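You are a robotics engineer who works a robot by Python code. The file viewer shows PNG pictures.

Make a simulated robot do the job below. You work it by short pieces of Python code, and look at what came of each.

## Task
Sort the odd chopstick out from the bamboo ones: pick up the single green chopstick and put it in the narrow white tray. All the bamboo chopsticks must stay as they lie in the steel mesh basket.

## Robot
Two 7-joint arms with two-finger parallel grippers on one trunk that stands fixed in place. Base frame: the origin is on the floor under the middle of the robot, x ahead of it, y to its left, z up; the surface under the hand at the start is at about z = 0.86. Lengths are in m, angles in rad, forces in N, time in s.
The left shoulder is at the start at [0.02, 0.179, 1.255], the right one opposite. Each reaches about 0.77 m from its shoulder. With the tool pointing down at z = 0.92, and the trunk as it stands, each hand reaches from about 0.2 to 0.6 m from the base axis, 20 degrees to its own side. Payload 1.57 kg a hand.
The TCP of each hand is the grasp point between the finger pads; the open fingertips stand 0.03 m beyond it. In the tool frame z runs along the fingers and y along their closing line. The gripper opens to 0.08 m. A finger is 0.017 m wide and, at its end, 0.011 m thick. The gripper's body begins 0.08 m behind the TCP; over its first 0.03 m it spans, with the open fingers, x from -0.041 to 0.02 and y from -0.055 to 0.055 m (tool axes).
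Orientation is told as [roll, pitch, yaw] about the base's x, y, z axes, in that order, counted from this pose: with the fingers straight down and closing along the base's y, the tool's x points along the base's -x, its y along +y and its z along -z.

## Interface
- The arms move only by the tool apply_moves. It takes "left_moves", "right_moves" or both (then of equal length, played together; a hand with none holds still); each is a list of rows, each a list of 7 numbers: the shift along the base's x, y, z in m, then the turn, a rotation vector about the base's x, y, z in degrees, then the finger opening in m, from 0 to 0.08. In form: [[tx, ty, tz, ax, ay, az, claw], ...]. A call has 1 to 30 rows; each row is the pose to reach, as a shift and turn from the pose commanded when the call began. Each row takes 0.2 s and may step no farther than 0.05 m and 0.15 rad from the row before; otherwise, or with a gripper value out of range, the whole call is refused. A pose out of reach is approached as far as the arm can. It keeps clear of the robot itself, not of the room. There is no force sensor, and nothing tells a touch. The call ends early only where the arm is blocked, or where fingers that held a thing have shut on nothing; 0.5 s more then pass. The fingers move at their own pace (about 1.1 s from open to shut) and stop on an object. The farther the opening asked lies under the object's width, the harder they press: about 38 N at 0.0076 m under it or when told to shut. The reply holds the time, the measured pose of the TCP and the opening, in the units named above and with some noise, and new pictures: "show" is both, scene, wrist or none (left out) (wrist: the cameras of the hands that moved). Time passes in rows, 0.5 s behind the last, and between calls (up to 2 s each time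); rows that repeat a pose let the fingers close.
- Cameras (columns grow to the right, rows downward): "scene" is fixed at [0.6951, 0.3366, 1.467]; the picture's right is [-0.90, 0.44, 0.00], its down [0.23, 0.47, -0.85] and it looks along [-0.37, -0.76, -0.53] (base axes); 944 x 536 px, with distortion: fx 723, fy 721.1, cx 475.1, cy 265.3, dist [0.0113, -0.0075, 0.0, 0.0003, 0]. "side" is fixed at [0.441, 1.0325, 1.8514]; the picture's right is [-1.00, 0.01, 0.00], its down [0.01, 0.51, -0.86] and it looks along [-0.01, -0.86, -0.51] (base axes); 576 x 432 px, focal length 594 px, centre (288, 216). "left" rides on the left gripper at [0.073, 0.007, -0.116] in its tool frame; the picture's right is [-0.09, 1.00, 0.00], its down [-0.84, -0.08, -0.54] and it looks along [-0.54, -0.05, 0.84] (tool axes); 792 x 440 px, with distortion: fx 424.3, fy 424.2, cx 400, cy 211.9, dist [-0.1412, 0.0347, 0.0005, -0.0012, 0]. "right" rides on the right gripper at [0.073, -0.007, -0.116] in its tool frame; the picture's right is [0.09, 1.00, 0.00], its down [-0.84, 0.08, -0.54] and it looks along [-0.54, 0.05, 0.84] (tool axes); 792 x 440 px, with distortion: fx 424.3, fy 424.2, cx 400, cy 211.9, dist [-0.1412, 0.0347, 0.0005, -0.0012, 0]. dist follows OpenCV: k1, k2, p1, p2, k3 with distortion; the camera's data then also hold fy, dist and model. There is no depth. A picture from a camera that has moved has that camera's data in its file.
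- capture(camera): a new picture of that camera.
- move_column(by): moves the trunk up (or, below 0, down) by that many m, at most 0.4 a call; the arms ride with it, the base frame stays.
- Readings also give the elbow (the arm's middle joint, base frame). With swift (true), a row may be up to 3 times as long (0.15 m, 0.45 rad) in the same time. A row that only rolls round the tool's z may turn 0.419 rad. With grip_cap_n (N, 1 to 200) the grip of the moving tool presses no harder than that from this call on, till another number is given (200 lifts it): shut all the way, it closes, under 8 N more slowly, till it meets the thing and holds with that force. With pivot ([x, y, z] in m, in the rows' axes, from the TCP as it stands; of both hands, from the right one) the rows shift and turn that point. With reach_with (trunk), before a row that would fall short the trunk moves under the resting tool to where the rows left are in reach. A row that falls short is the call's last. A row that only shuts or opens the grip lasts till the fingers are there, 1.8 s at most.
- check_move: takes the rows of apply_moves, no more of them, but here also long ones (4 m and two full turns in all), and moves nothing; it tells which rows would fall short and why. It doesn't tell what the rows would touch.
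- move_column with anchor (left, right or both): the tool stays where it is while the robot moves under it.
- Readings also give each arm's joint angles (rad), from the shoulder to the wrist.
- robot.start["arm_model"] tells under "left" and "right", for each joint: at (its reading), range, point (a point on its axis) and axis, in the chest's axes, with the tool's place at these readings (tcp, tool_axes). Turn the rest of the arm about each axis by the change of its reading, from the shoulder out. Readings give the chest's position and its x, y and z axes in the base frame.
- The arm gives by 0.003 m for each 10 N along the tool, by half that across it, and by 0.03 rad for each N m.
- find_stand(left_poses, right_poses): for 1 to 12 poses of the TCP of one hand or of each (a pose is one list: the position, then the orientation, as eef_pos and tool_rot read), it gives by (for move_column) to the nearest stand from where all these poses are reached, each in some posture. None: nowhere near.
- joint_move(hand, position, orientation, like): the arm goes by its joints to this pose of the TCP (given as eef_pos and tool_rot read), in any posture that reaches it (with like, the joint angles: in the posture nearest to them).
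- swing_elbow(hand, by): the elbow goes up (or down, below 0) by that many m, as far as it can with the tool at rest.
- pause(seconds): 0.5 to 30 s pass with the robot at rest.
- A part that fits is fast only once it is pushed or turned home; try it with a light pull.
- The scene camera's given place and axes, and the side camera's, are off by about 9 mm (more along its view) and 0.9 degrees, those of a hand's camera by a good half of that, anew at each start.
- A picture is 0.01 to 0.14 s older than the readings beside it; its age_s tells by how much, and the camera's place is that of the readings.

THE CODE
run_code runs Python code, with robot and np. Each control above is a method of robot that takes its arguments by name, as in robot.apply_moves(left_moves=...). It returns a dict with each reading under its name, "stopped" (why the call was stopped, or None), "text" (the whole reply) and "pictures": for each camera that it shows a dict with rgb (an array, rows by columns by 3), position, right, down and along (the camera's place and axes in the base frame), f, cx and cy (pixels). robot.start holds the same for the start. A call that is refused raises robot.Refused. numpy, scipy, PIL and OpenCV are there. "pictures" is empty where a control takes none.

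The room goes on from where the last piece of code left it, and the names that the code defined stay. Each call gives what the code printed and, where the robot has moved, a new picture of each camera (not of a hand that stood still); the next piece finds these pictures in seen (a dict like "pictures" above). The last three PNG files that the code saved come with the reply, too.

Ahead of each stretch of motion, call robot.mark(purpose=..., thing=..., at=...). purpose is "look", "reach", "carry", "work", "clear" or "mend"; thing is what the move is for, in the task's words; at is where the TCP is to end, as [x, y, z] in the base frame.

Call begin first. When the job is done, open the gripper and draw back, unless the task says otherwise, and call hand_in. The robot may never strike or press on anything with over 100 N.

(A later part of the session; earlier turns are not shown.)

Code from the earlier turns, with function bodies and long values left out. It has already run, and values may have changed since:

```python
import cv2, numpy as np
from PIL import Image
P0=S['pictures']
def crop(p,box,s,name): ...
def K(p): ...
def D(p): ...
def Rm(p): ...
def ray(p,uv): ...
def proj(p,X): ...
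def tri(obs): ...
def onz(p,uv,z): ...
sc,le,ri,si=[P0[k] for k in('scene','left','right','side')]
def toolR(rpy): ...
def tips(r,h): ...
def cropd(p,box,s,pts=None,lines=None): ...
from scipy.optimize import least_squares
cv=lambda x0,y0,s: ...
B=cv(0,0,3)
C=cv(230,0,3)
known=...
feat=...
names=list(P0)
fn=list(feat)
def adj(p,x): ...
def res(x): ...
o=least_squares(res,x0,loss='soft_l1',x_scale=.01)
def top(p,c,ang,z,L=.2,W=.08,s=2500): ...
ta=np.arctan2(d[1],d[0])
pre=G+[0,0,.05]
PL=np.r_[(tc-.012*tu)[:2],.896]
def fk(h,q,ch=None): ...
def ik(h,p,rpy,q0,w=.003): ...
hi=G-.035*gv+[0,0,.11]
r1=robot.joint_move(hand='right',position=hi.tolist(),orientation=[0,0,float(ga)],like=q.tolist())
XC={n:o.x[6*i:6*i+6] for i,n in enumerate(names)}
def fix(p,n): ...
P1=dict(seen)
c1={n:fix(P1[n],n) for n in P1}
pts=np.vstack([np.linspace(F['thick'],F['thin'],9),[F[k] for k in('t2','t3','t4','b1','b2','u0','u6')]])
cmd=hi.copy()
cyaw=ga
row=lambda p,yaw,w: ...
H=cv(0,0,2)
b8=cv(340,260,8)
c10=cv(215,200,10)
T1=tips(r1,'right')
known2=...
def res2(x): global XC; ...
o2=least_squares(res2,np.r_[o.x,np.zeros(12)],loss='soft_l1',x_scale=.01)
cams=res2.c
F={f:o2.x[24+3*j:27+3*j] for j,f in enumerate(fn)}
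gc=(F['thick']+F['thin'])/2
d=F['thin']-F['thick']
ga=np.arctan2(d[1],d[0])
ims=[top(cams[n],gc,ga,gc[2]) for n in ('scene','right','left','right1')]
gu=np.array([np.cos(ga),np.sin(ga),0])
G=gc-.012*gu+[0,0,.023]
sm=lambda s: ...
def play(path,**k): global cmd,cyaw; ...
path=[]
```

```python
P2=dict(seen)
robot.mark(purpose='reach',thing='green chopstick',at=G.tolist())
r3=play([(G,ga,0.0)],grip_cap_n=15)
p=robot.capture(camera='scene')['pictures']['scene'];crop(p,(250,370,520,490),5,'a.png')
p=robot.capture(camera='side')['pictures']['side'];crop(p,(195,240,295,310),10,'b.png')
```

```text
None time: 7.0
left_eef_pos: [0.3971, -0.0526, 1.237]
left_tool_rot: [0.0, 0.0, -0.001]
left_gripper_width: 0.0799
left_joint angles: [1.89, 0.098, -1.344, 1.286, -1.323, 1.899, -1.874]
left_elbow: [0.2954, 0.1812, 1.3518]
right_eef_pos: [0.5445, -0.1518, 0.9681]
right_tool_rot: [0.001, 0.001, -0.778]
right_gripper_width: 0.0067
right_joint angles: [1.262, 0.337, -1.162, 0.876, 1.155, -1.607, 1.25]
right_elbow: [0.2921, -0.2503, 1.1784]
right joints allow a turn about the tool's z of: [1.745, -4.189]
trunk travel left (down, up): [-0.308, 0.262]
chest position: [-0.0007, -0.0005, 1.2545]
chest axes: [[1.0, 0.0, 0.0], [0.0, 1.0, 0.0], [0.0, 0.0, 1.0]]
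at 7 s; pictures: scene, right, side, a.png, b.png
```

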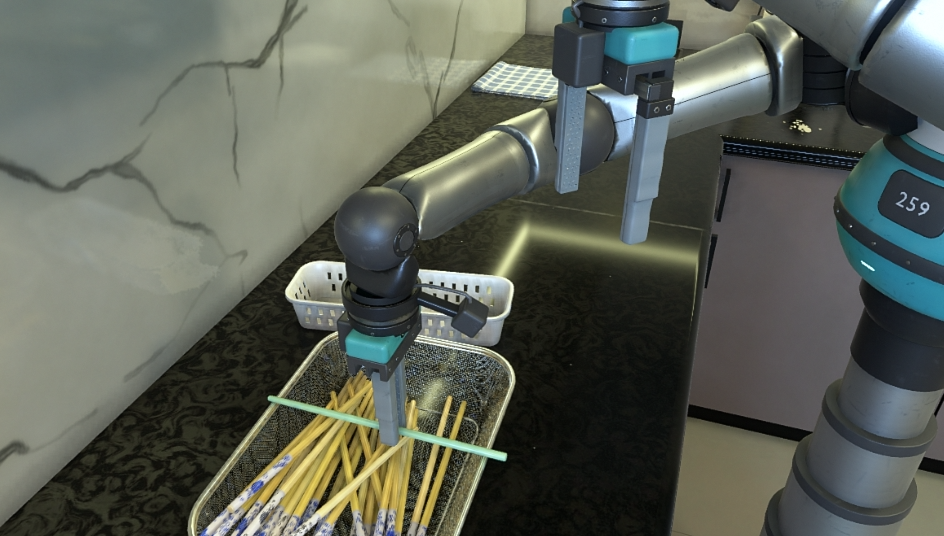

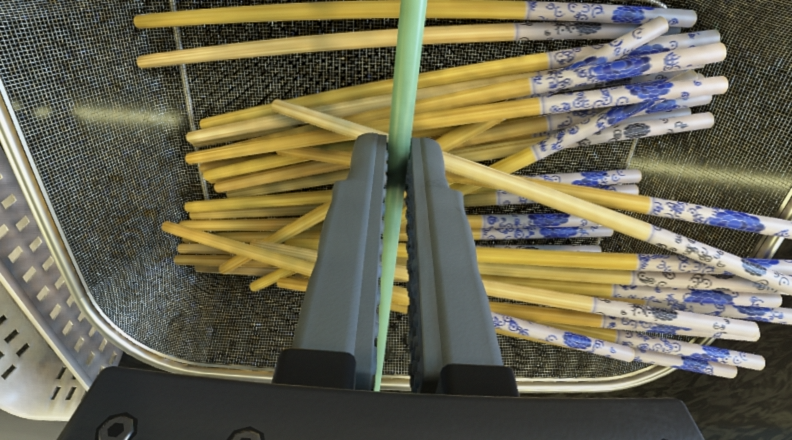

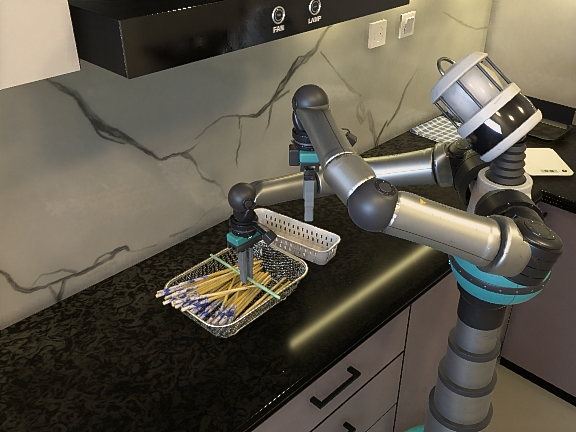

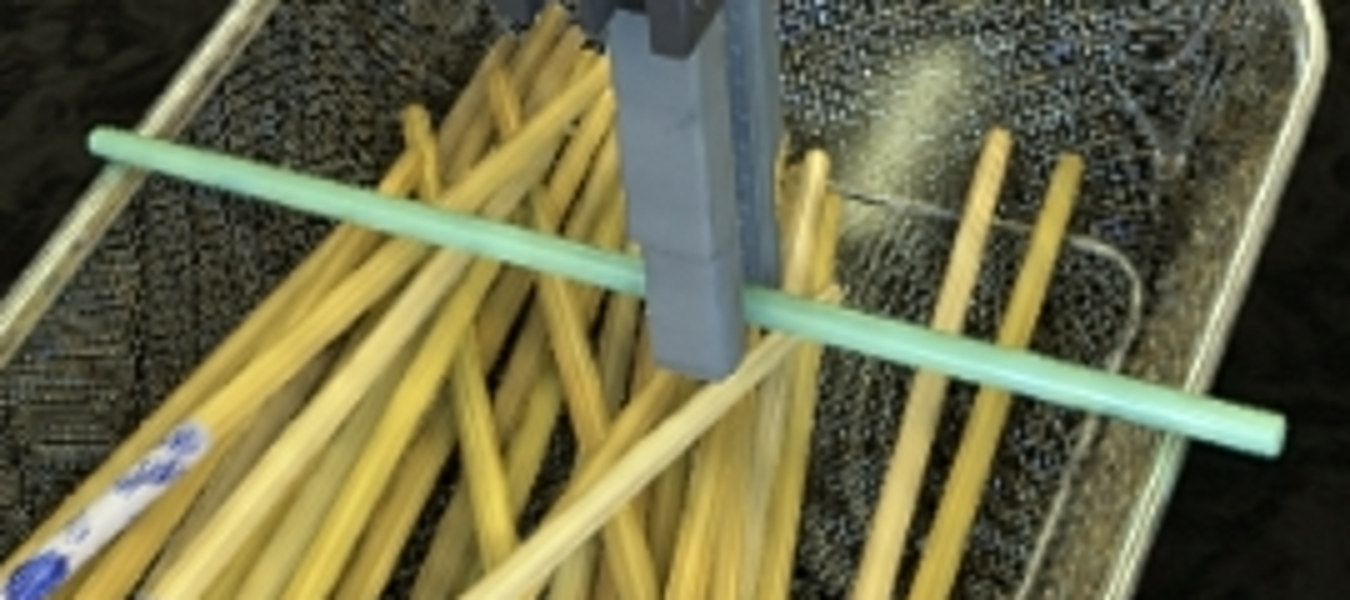

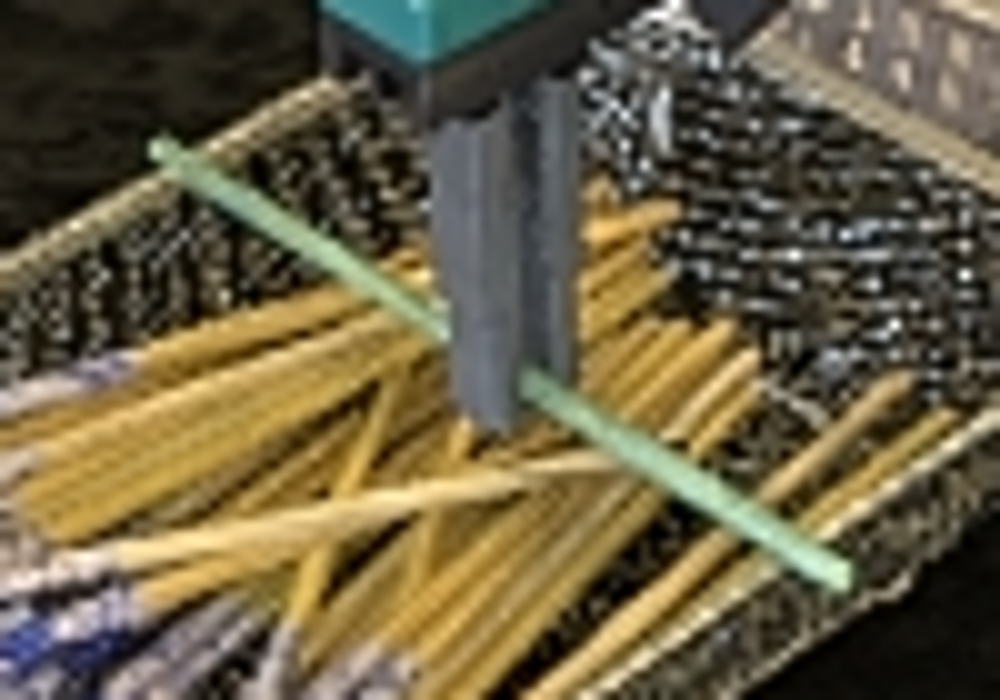

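```python
tc=(F['n7']+F['u6']+(F['u13']-F['u0'])/13)/2;d=F['n0']-F['n14'];ta=np.arctan2(d[1],d[0]);tu=np.array([np.cos(ta),np.sin(ta),0]);tv=np.array([-tu[1],tu[0],0])
print(tc,np.degrees(ta))
PL=np.r_[(tc-.013*tu)[:2],.895];UP=np.r_[PL[:2],.975]
path=[]
for s in np.linspace(0,1,16)[1:]:
    h=sm((s-.1)/.85);p=G+(UP-G)*h;p[2]=G[2]+.055*sm(s/.35)+(UP[2]-G[2]-.055)*sm((s-.62)/.38)
    path.append((p,ga+(ta-ga)*h,0.))
robot.mark(purpose='carry',thing='green chopstick',at=PL.tolist())
r4=play(path);print(UP)
```

```text
[ 0.4337 -0.4247  0.8956] -34.846993134252266
None time: 10.3
left_eef_pos: [0.397, -0.0526, 1.2371]
left_tool_rot: [0.0, 0.0, -0.001]
left_gripper_width: 0.0799
left_joint angles: [1.892, 0.098, -1.344, 1.286, -1.323, 1.899, -1.874]
left_elbow: [0.2954, 0.1812, 1.3518]
right_eef_pos: [0.4254, -0.4181, 0.9734]
right_tool_rot: [0.0, 0.001, -0.609]
right_gripper_width: 0.0065
right_joint angles: [1.066, 1.127, -1.075, 1.333, 1.361, -1.553, 0.763]
right_elbow: [0.1524, -0.4332, 1.1939]
right joints allow a turn about the tool's z of: [2.269, -3.665]
trunk travel left (down, up): [-0.308, 0.262]
chest position: [-0.0007, -0.0005, 1.2543]
chest axes: [[1.0, 0.0, 0.0], [0.0, 1.0, 0.0], [0.0, 0.0, 1.0]]
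[ 0.423  -0.4173  0.975 ]
at 10 s; pictures: scene, right, side
```

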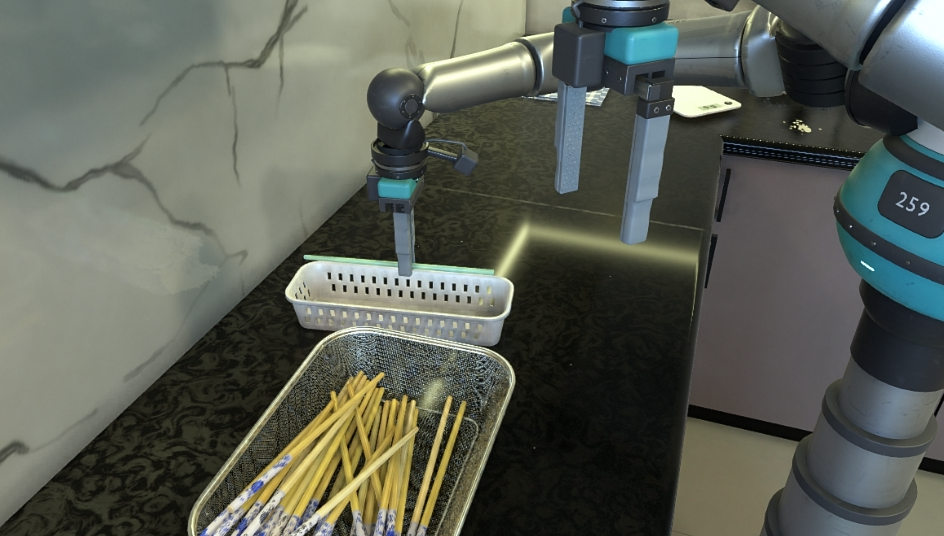

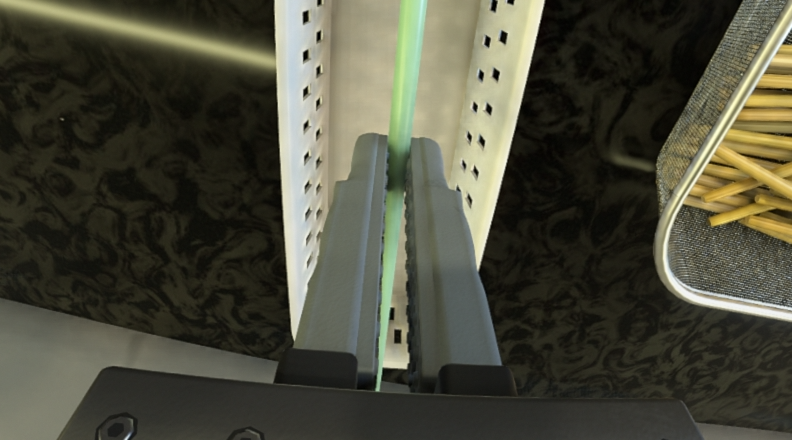

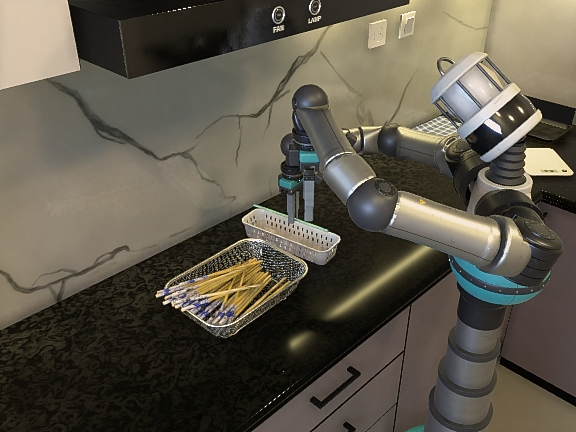

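```python
P4=dict(seen);c4={n:fix(P4[n],n) for n in ('scene','side','right')}
t=np.array(r4['right_eef_pos']);cc=t+.013*tu-[0,0,.022]
pts=np.array([cc-.13*tu,cc+.13*tu])
cropd(c4['scene'],(275,235,525,355),6,pts).save('a.png')
holes=np.vstack([np.linspace(F['u0'],F['u13'],14),np.linspace(F['l0'],F['l12'],13),np.linspace(F['n0'],F['n14'],15),[F['e1'],F['e2'],F['e3']]])
cropd(c4['right'],(250,0,570,400),3,holes).save('b.png')
Image.fromarray(np.vstack([top(cams['right'],tc,ta,.861,s=4000),top(cams['scene'],tc,ta,.923,s=4000)])).save('c.png')
print((cc-tc)@tu,(cc-tc)@tv)
```

```text
0.002377971698176334 0.0007038623125661175
at 10 s; pictures: a.png, b.png, c.png
```

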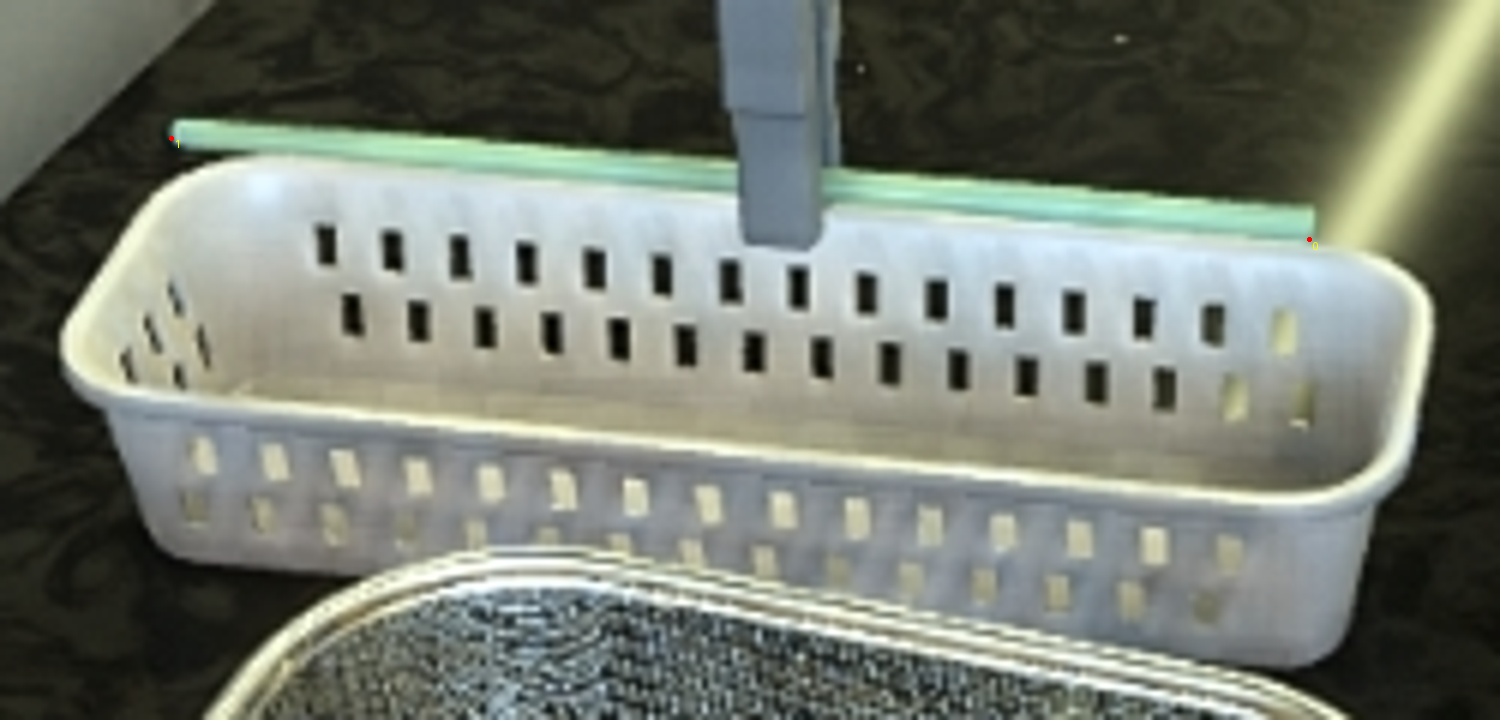

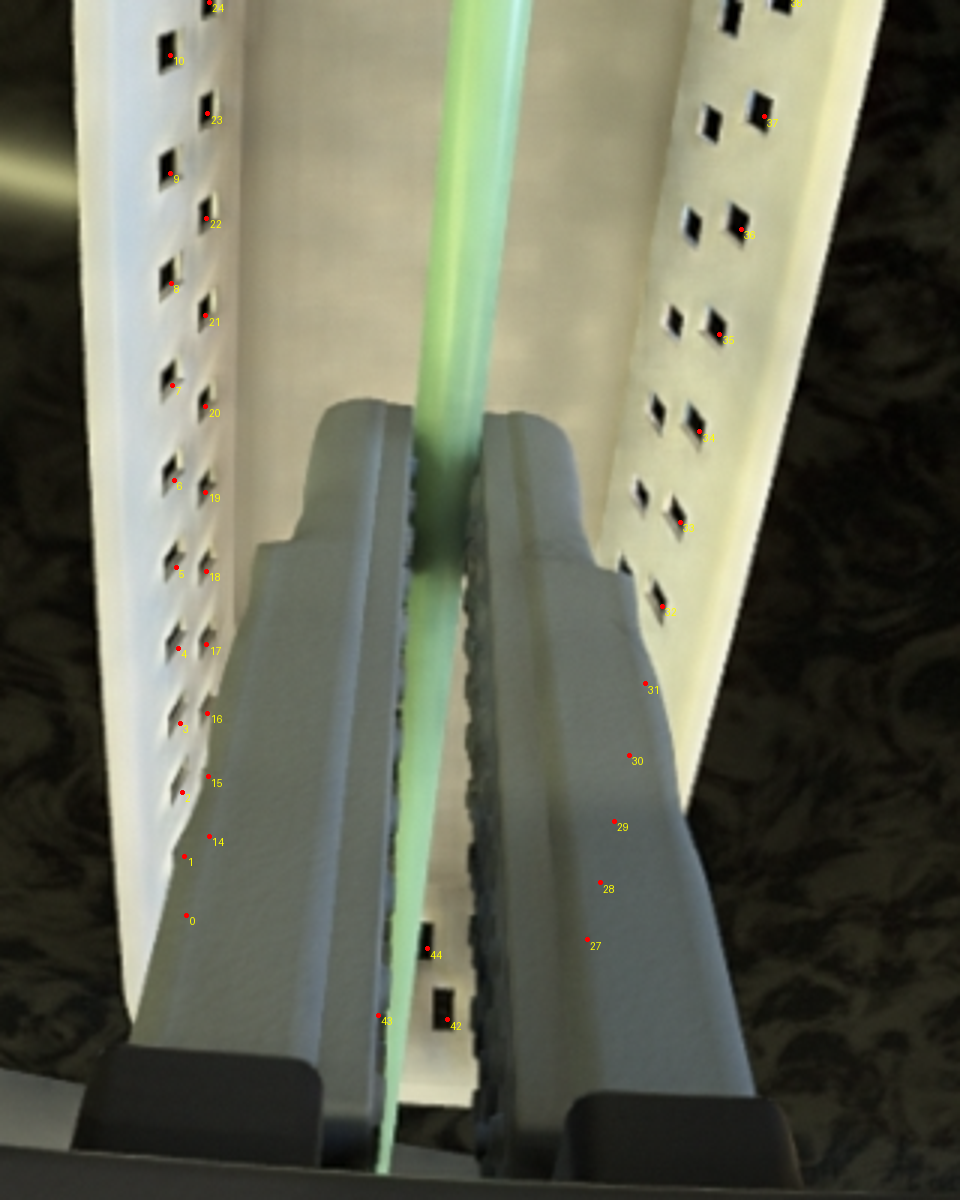

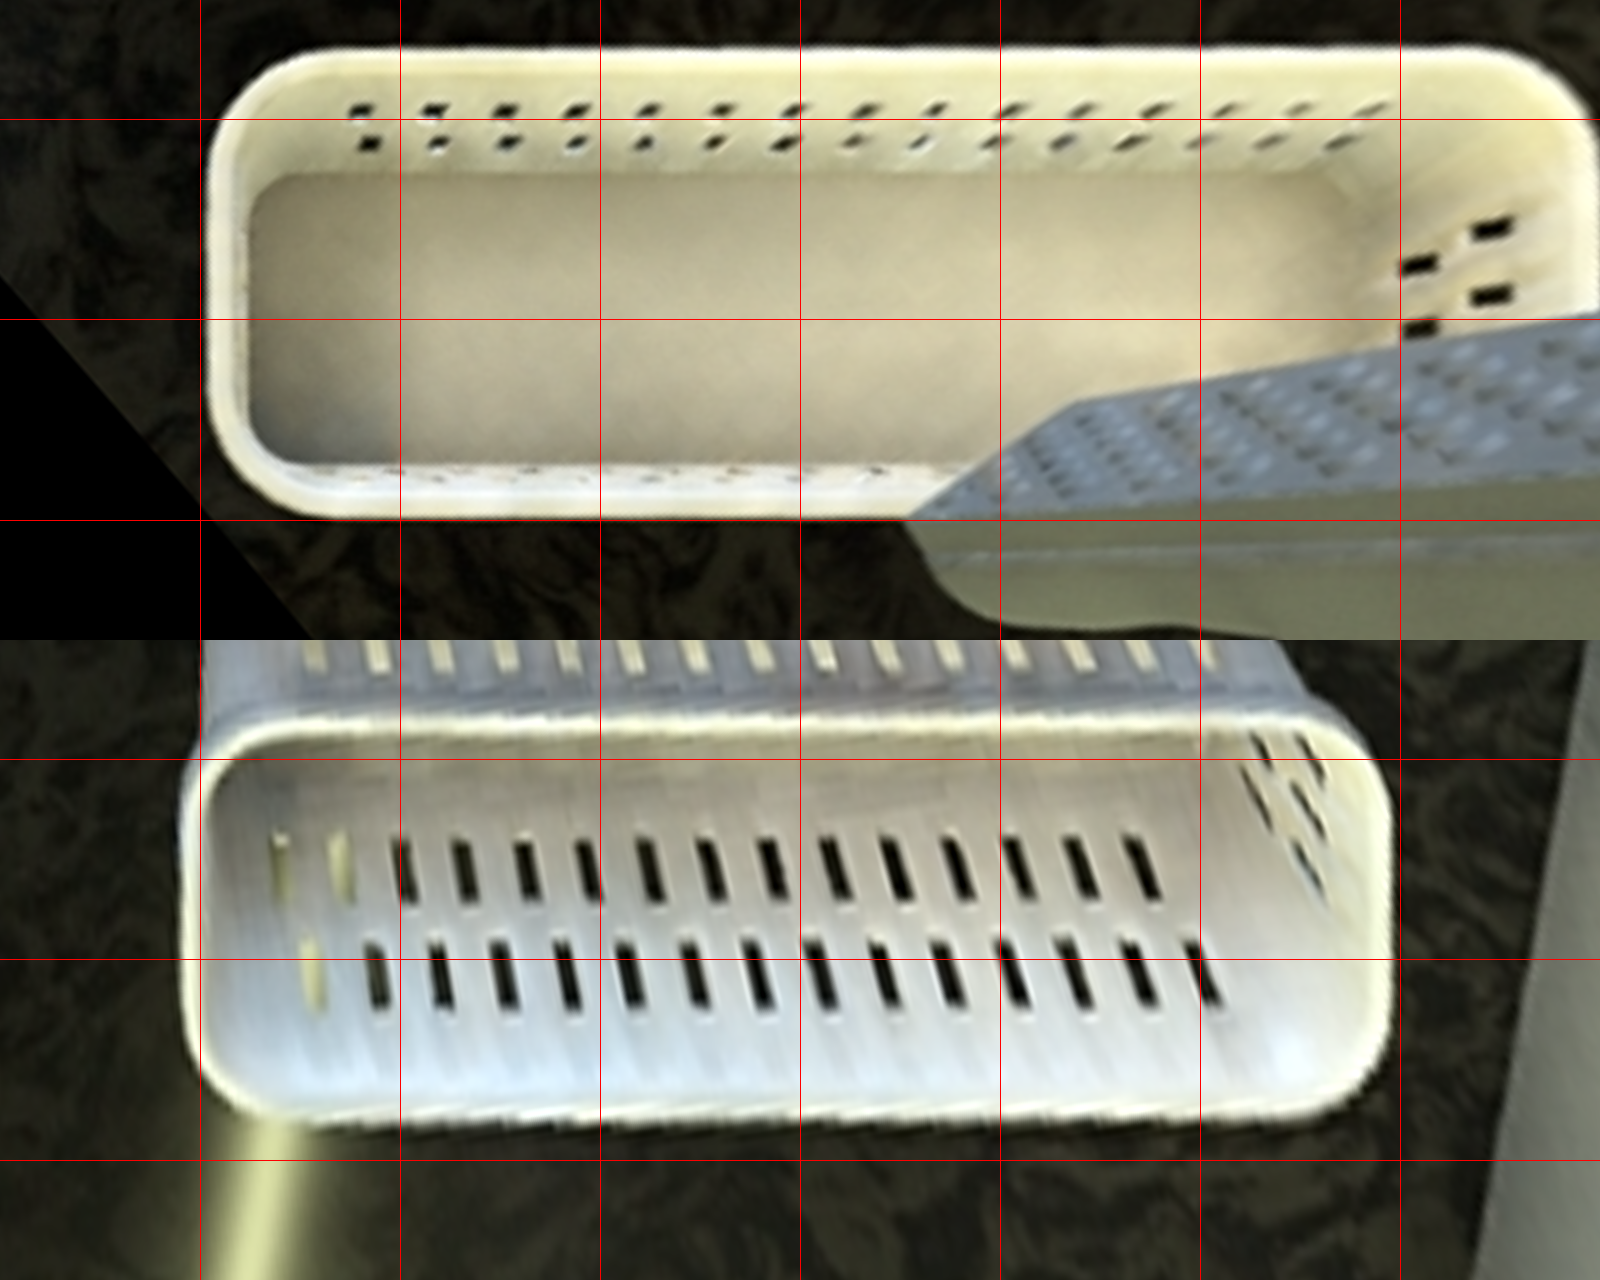

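```python
PL=np.r_[(UP-.0015*tu)[:2],.896]
robot.mark(purpose='carry',thing='green chopstick',at=PL.tolist())
r5=play([(UP+(PL-UP)*sm(s),ta,0.) for s in np.linspace(0,1,8)[1:]]);print(PL)
```

```text
None time: 12.0
left_eef_pos: [0.3972, -0.0526, 1.237]
left_tool_rot: [0.0, 0.0, -0.001]
left_gripper_width: 0.0799
left_joint angles: [1.892, 0.098, -1.344, 1.286, -1.323, 1.899, -1.874]
left_elbow: [0.2954, 0.1812, 1.3518]
right_eef_pos: [0.4222, -0.4177, 0.896]
right_tool_rot: [-0.002, 0.001, -0.609]
right_gripper_width: 0.0065
right_joint angles: [0.923, 1.063, -1.101, 1.232, 1.323, -1.37, 0.731]
right_elbow: [0.1571, -0.42, 1.1651]
right joints allow a turn about the tool's z of: [2.269, -3.665]
trunk travel left (down, up): [-0.308, 0.262]
chest position: [-0.0006, -0.0005, 1.2543]
chest axes: [[1.0, 0.0, -0.0001], [0.0, 1.0, 0.0], [0.0001, 0.0, 1.0]]
[ 0.4218 -0.4165  0.896 ]
at 12 s; pictures: scene, right, side
```

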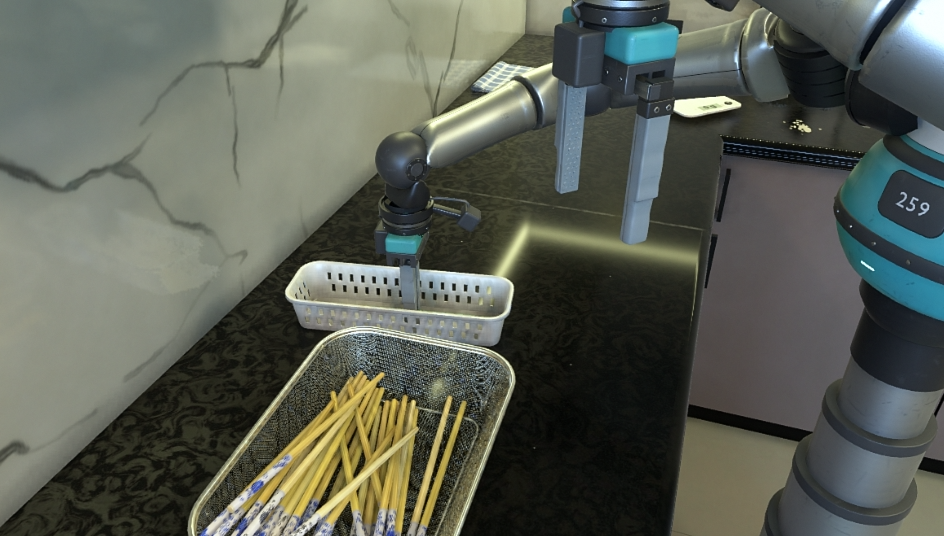

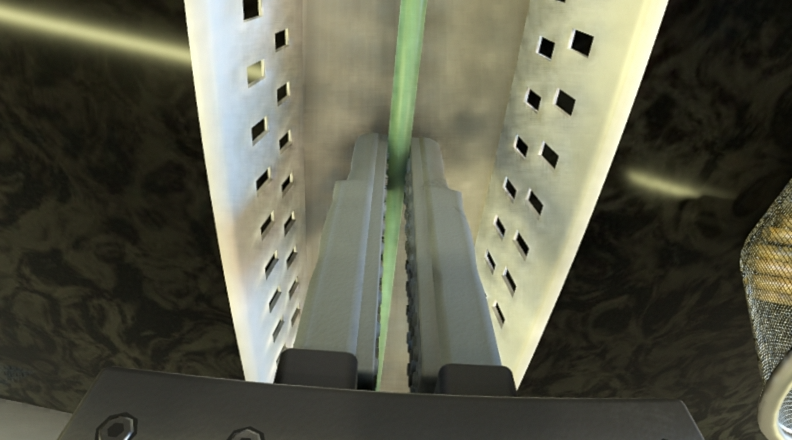

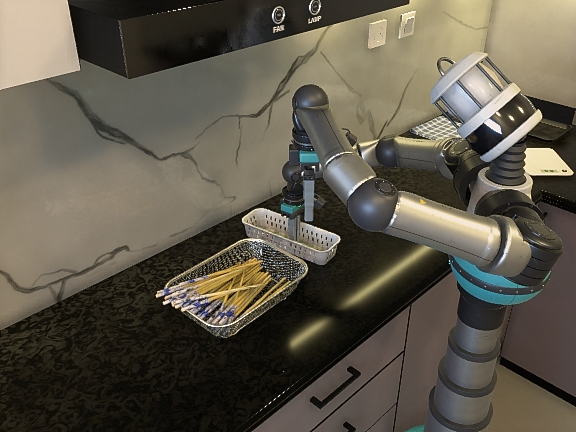

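```python
END=PL-.05*tu+[0,0,.2]
path=[(PL,ta,.026)]
for s in np.linspace(0,1,10)[1:]:
    p=PL+(END-PL)*np.array([sm((s-.35)/.65)]*2+[sm(s)]);path.append((p,ta,.026 if p[2]<1.0 else .08))
print(robot.check_move(right_moves=[row(*p) for p in path])['text'])
robot.mark(purpose='clear',thing='green chopstick',at=END.tolist())
r6=play(path)
pl=robot.capture(camera='left')['pictures']['left'];ps=robot.capture(camera='scene')['pictures']['scene']
a=np.hstack([np.asarray(P0['left']['rgb'])[:340,:500],np.asarray(pl['rgb'])[:340,:500]]).astype(np.uint8)
Image.fromarray(a).resize((2000,680),Image.BICUBIC).save('a.png')
df=np.abs(np.asarray(ps['rgb']).astype(int)-np.asarray(sc['rgb']).astype(int))[240:,170:540]
Image.fromarray(np.clip(df*3,0,255).astype(np.uint8)).resize((1110,888)).save('b.png')
```

```text
every row is in reach
None time: 14.9
left_eef_pos: [0.397, -0.0527, 1.237]
left_tool_rot: [0.0, 0.0, -0.001]
left_gripper_width: 0.0799
left_joint angles: [1.892, 0.098, -1.342, 1.285, -1.323, 1.899, -1.874]
left_elbow: [0.2954, 0.1812, 1.3518]
right_eef_pos: [0.3788, -0.3886, 1.096]
right_tool_rot: [-0.001, -0.004, -0.612]
right_gripper_width: 0.0802
right_joint angles: [1.23, 1.278, -0.969, 1.674, 1.496, -1.852, 0.967]
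right_elbow: [0.1247, -0.4525, 1.2333]
right joints allow a turn about the tool's z of: [1.92, -3.84]
trunk travel left (down, up): [-0.308, 0.262]
chest position: [-0.0003, -0.0016, 1.2549]
chest axes: [[1.0, 0.0, 0.0], [0.0, 1.0, 0.0], [0.0, 0.0, 1.0]]
at 15 s; pictures: scene, right, side, a.png, b.png
```

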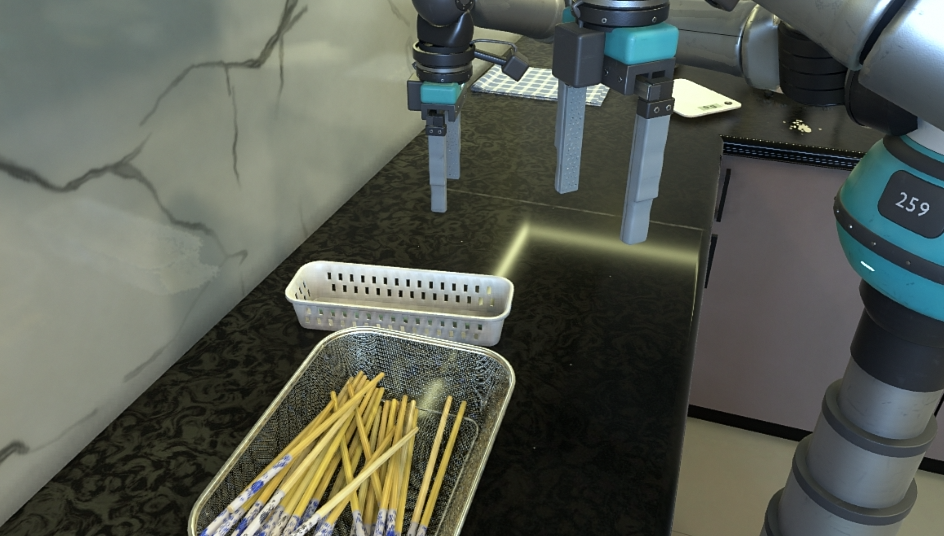

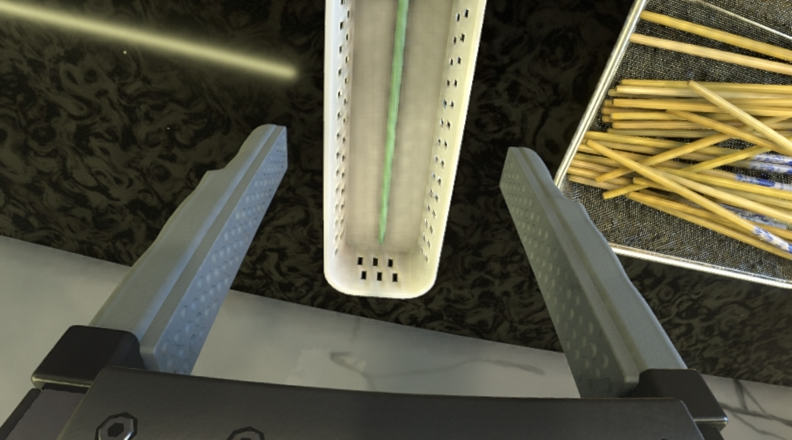

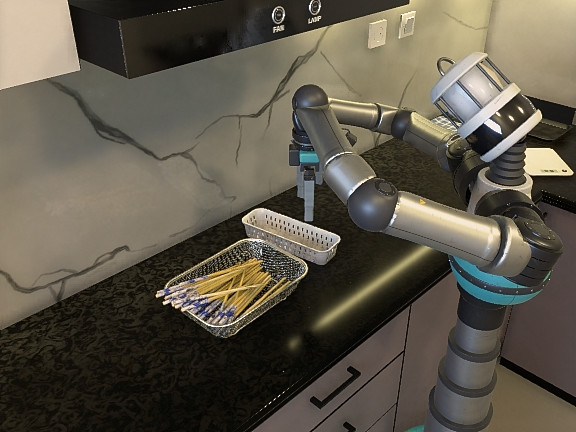

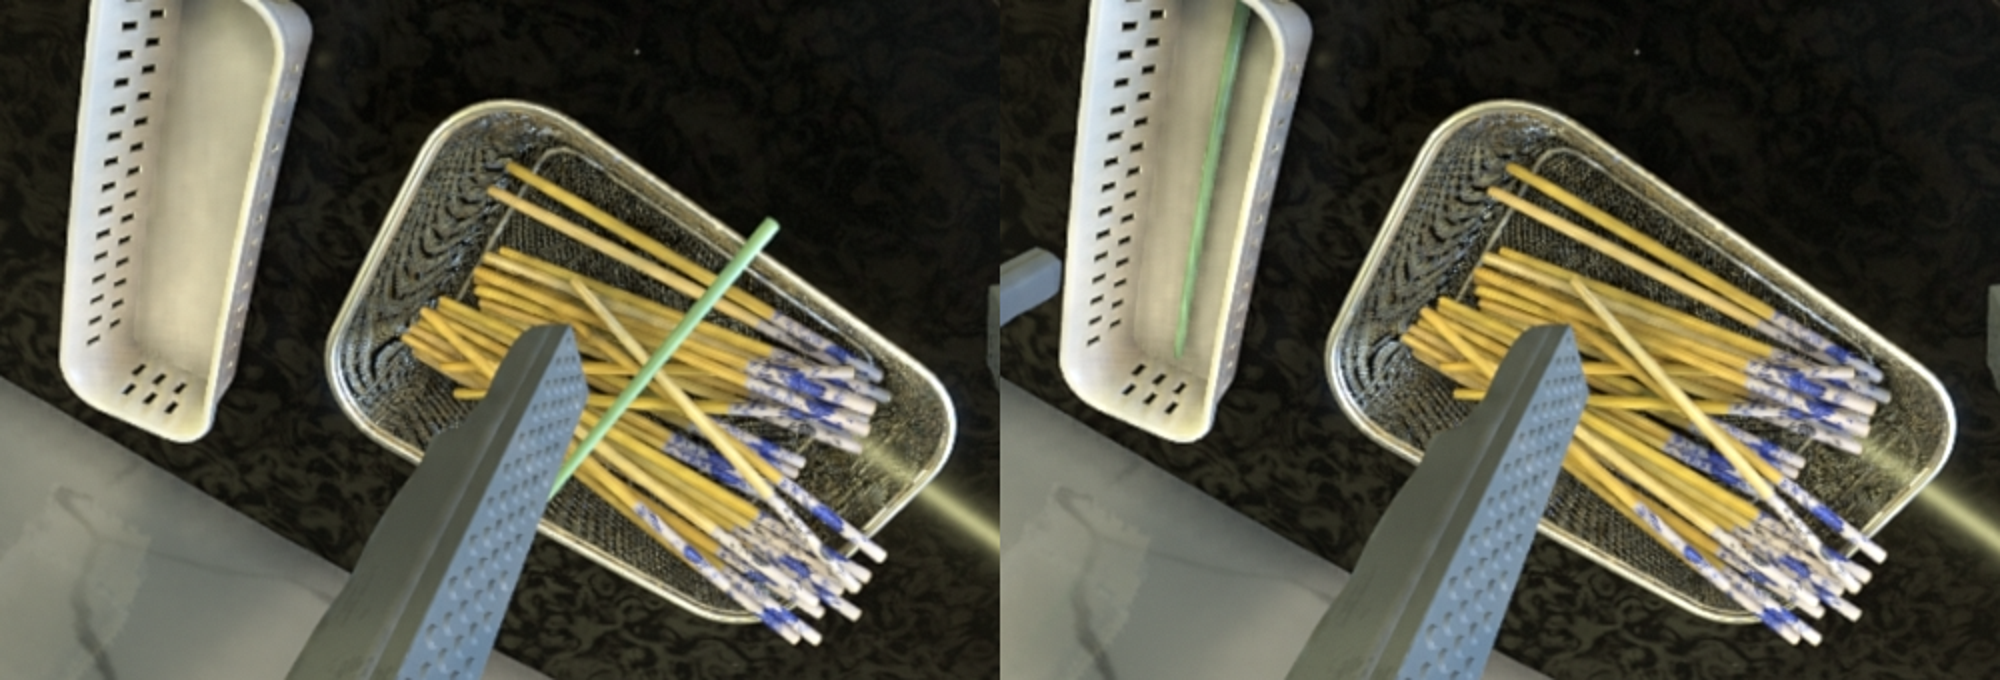

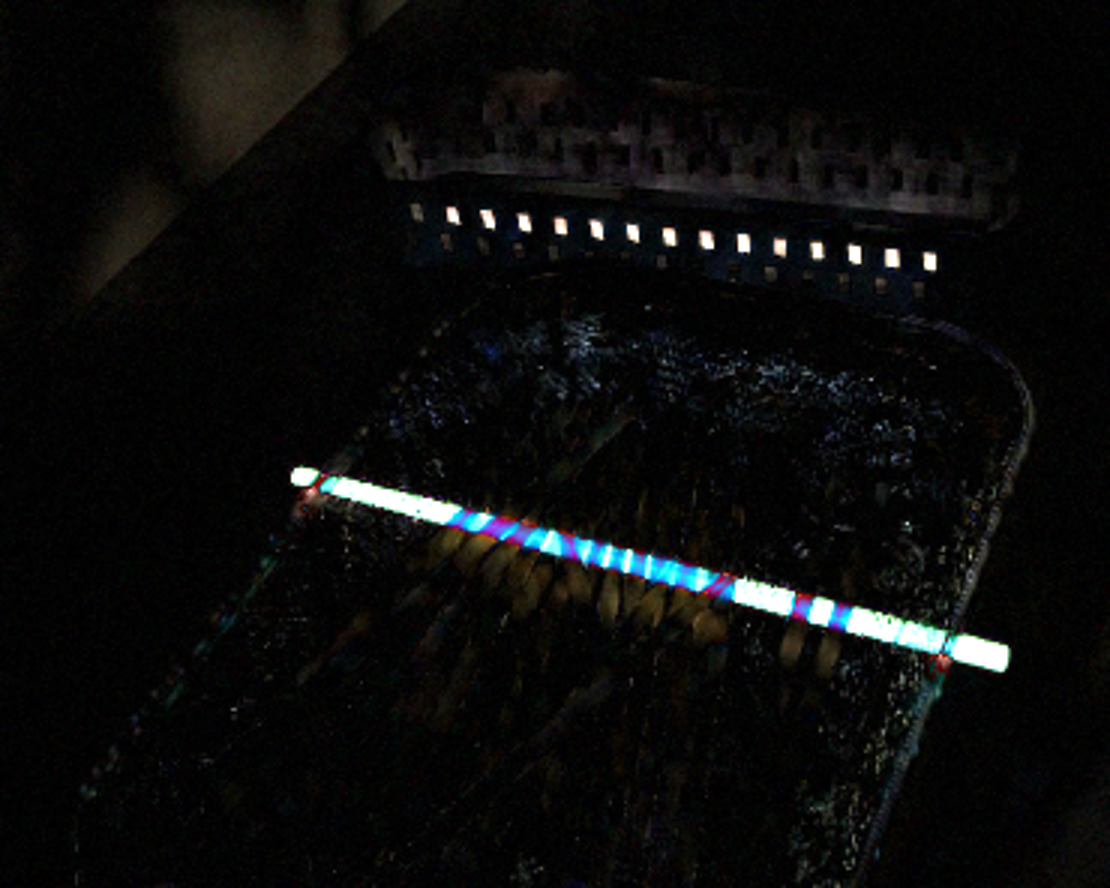

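Request:
hand_in()

```text
Handed in.
```

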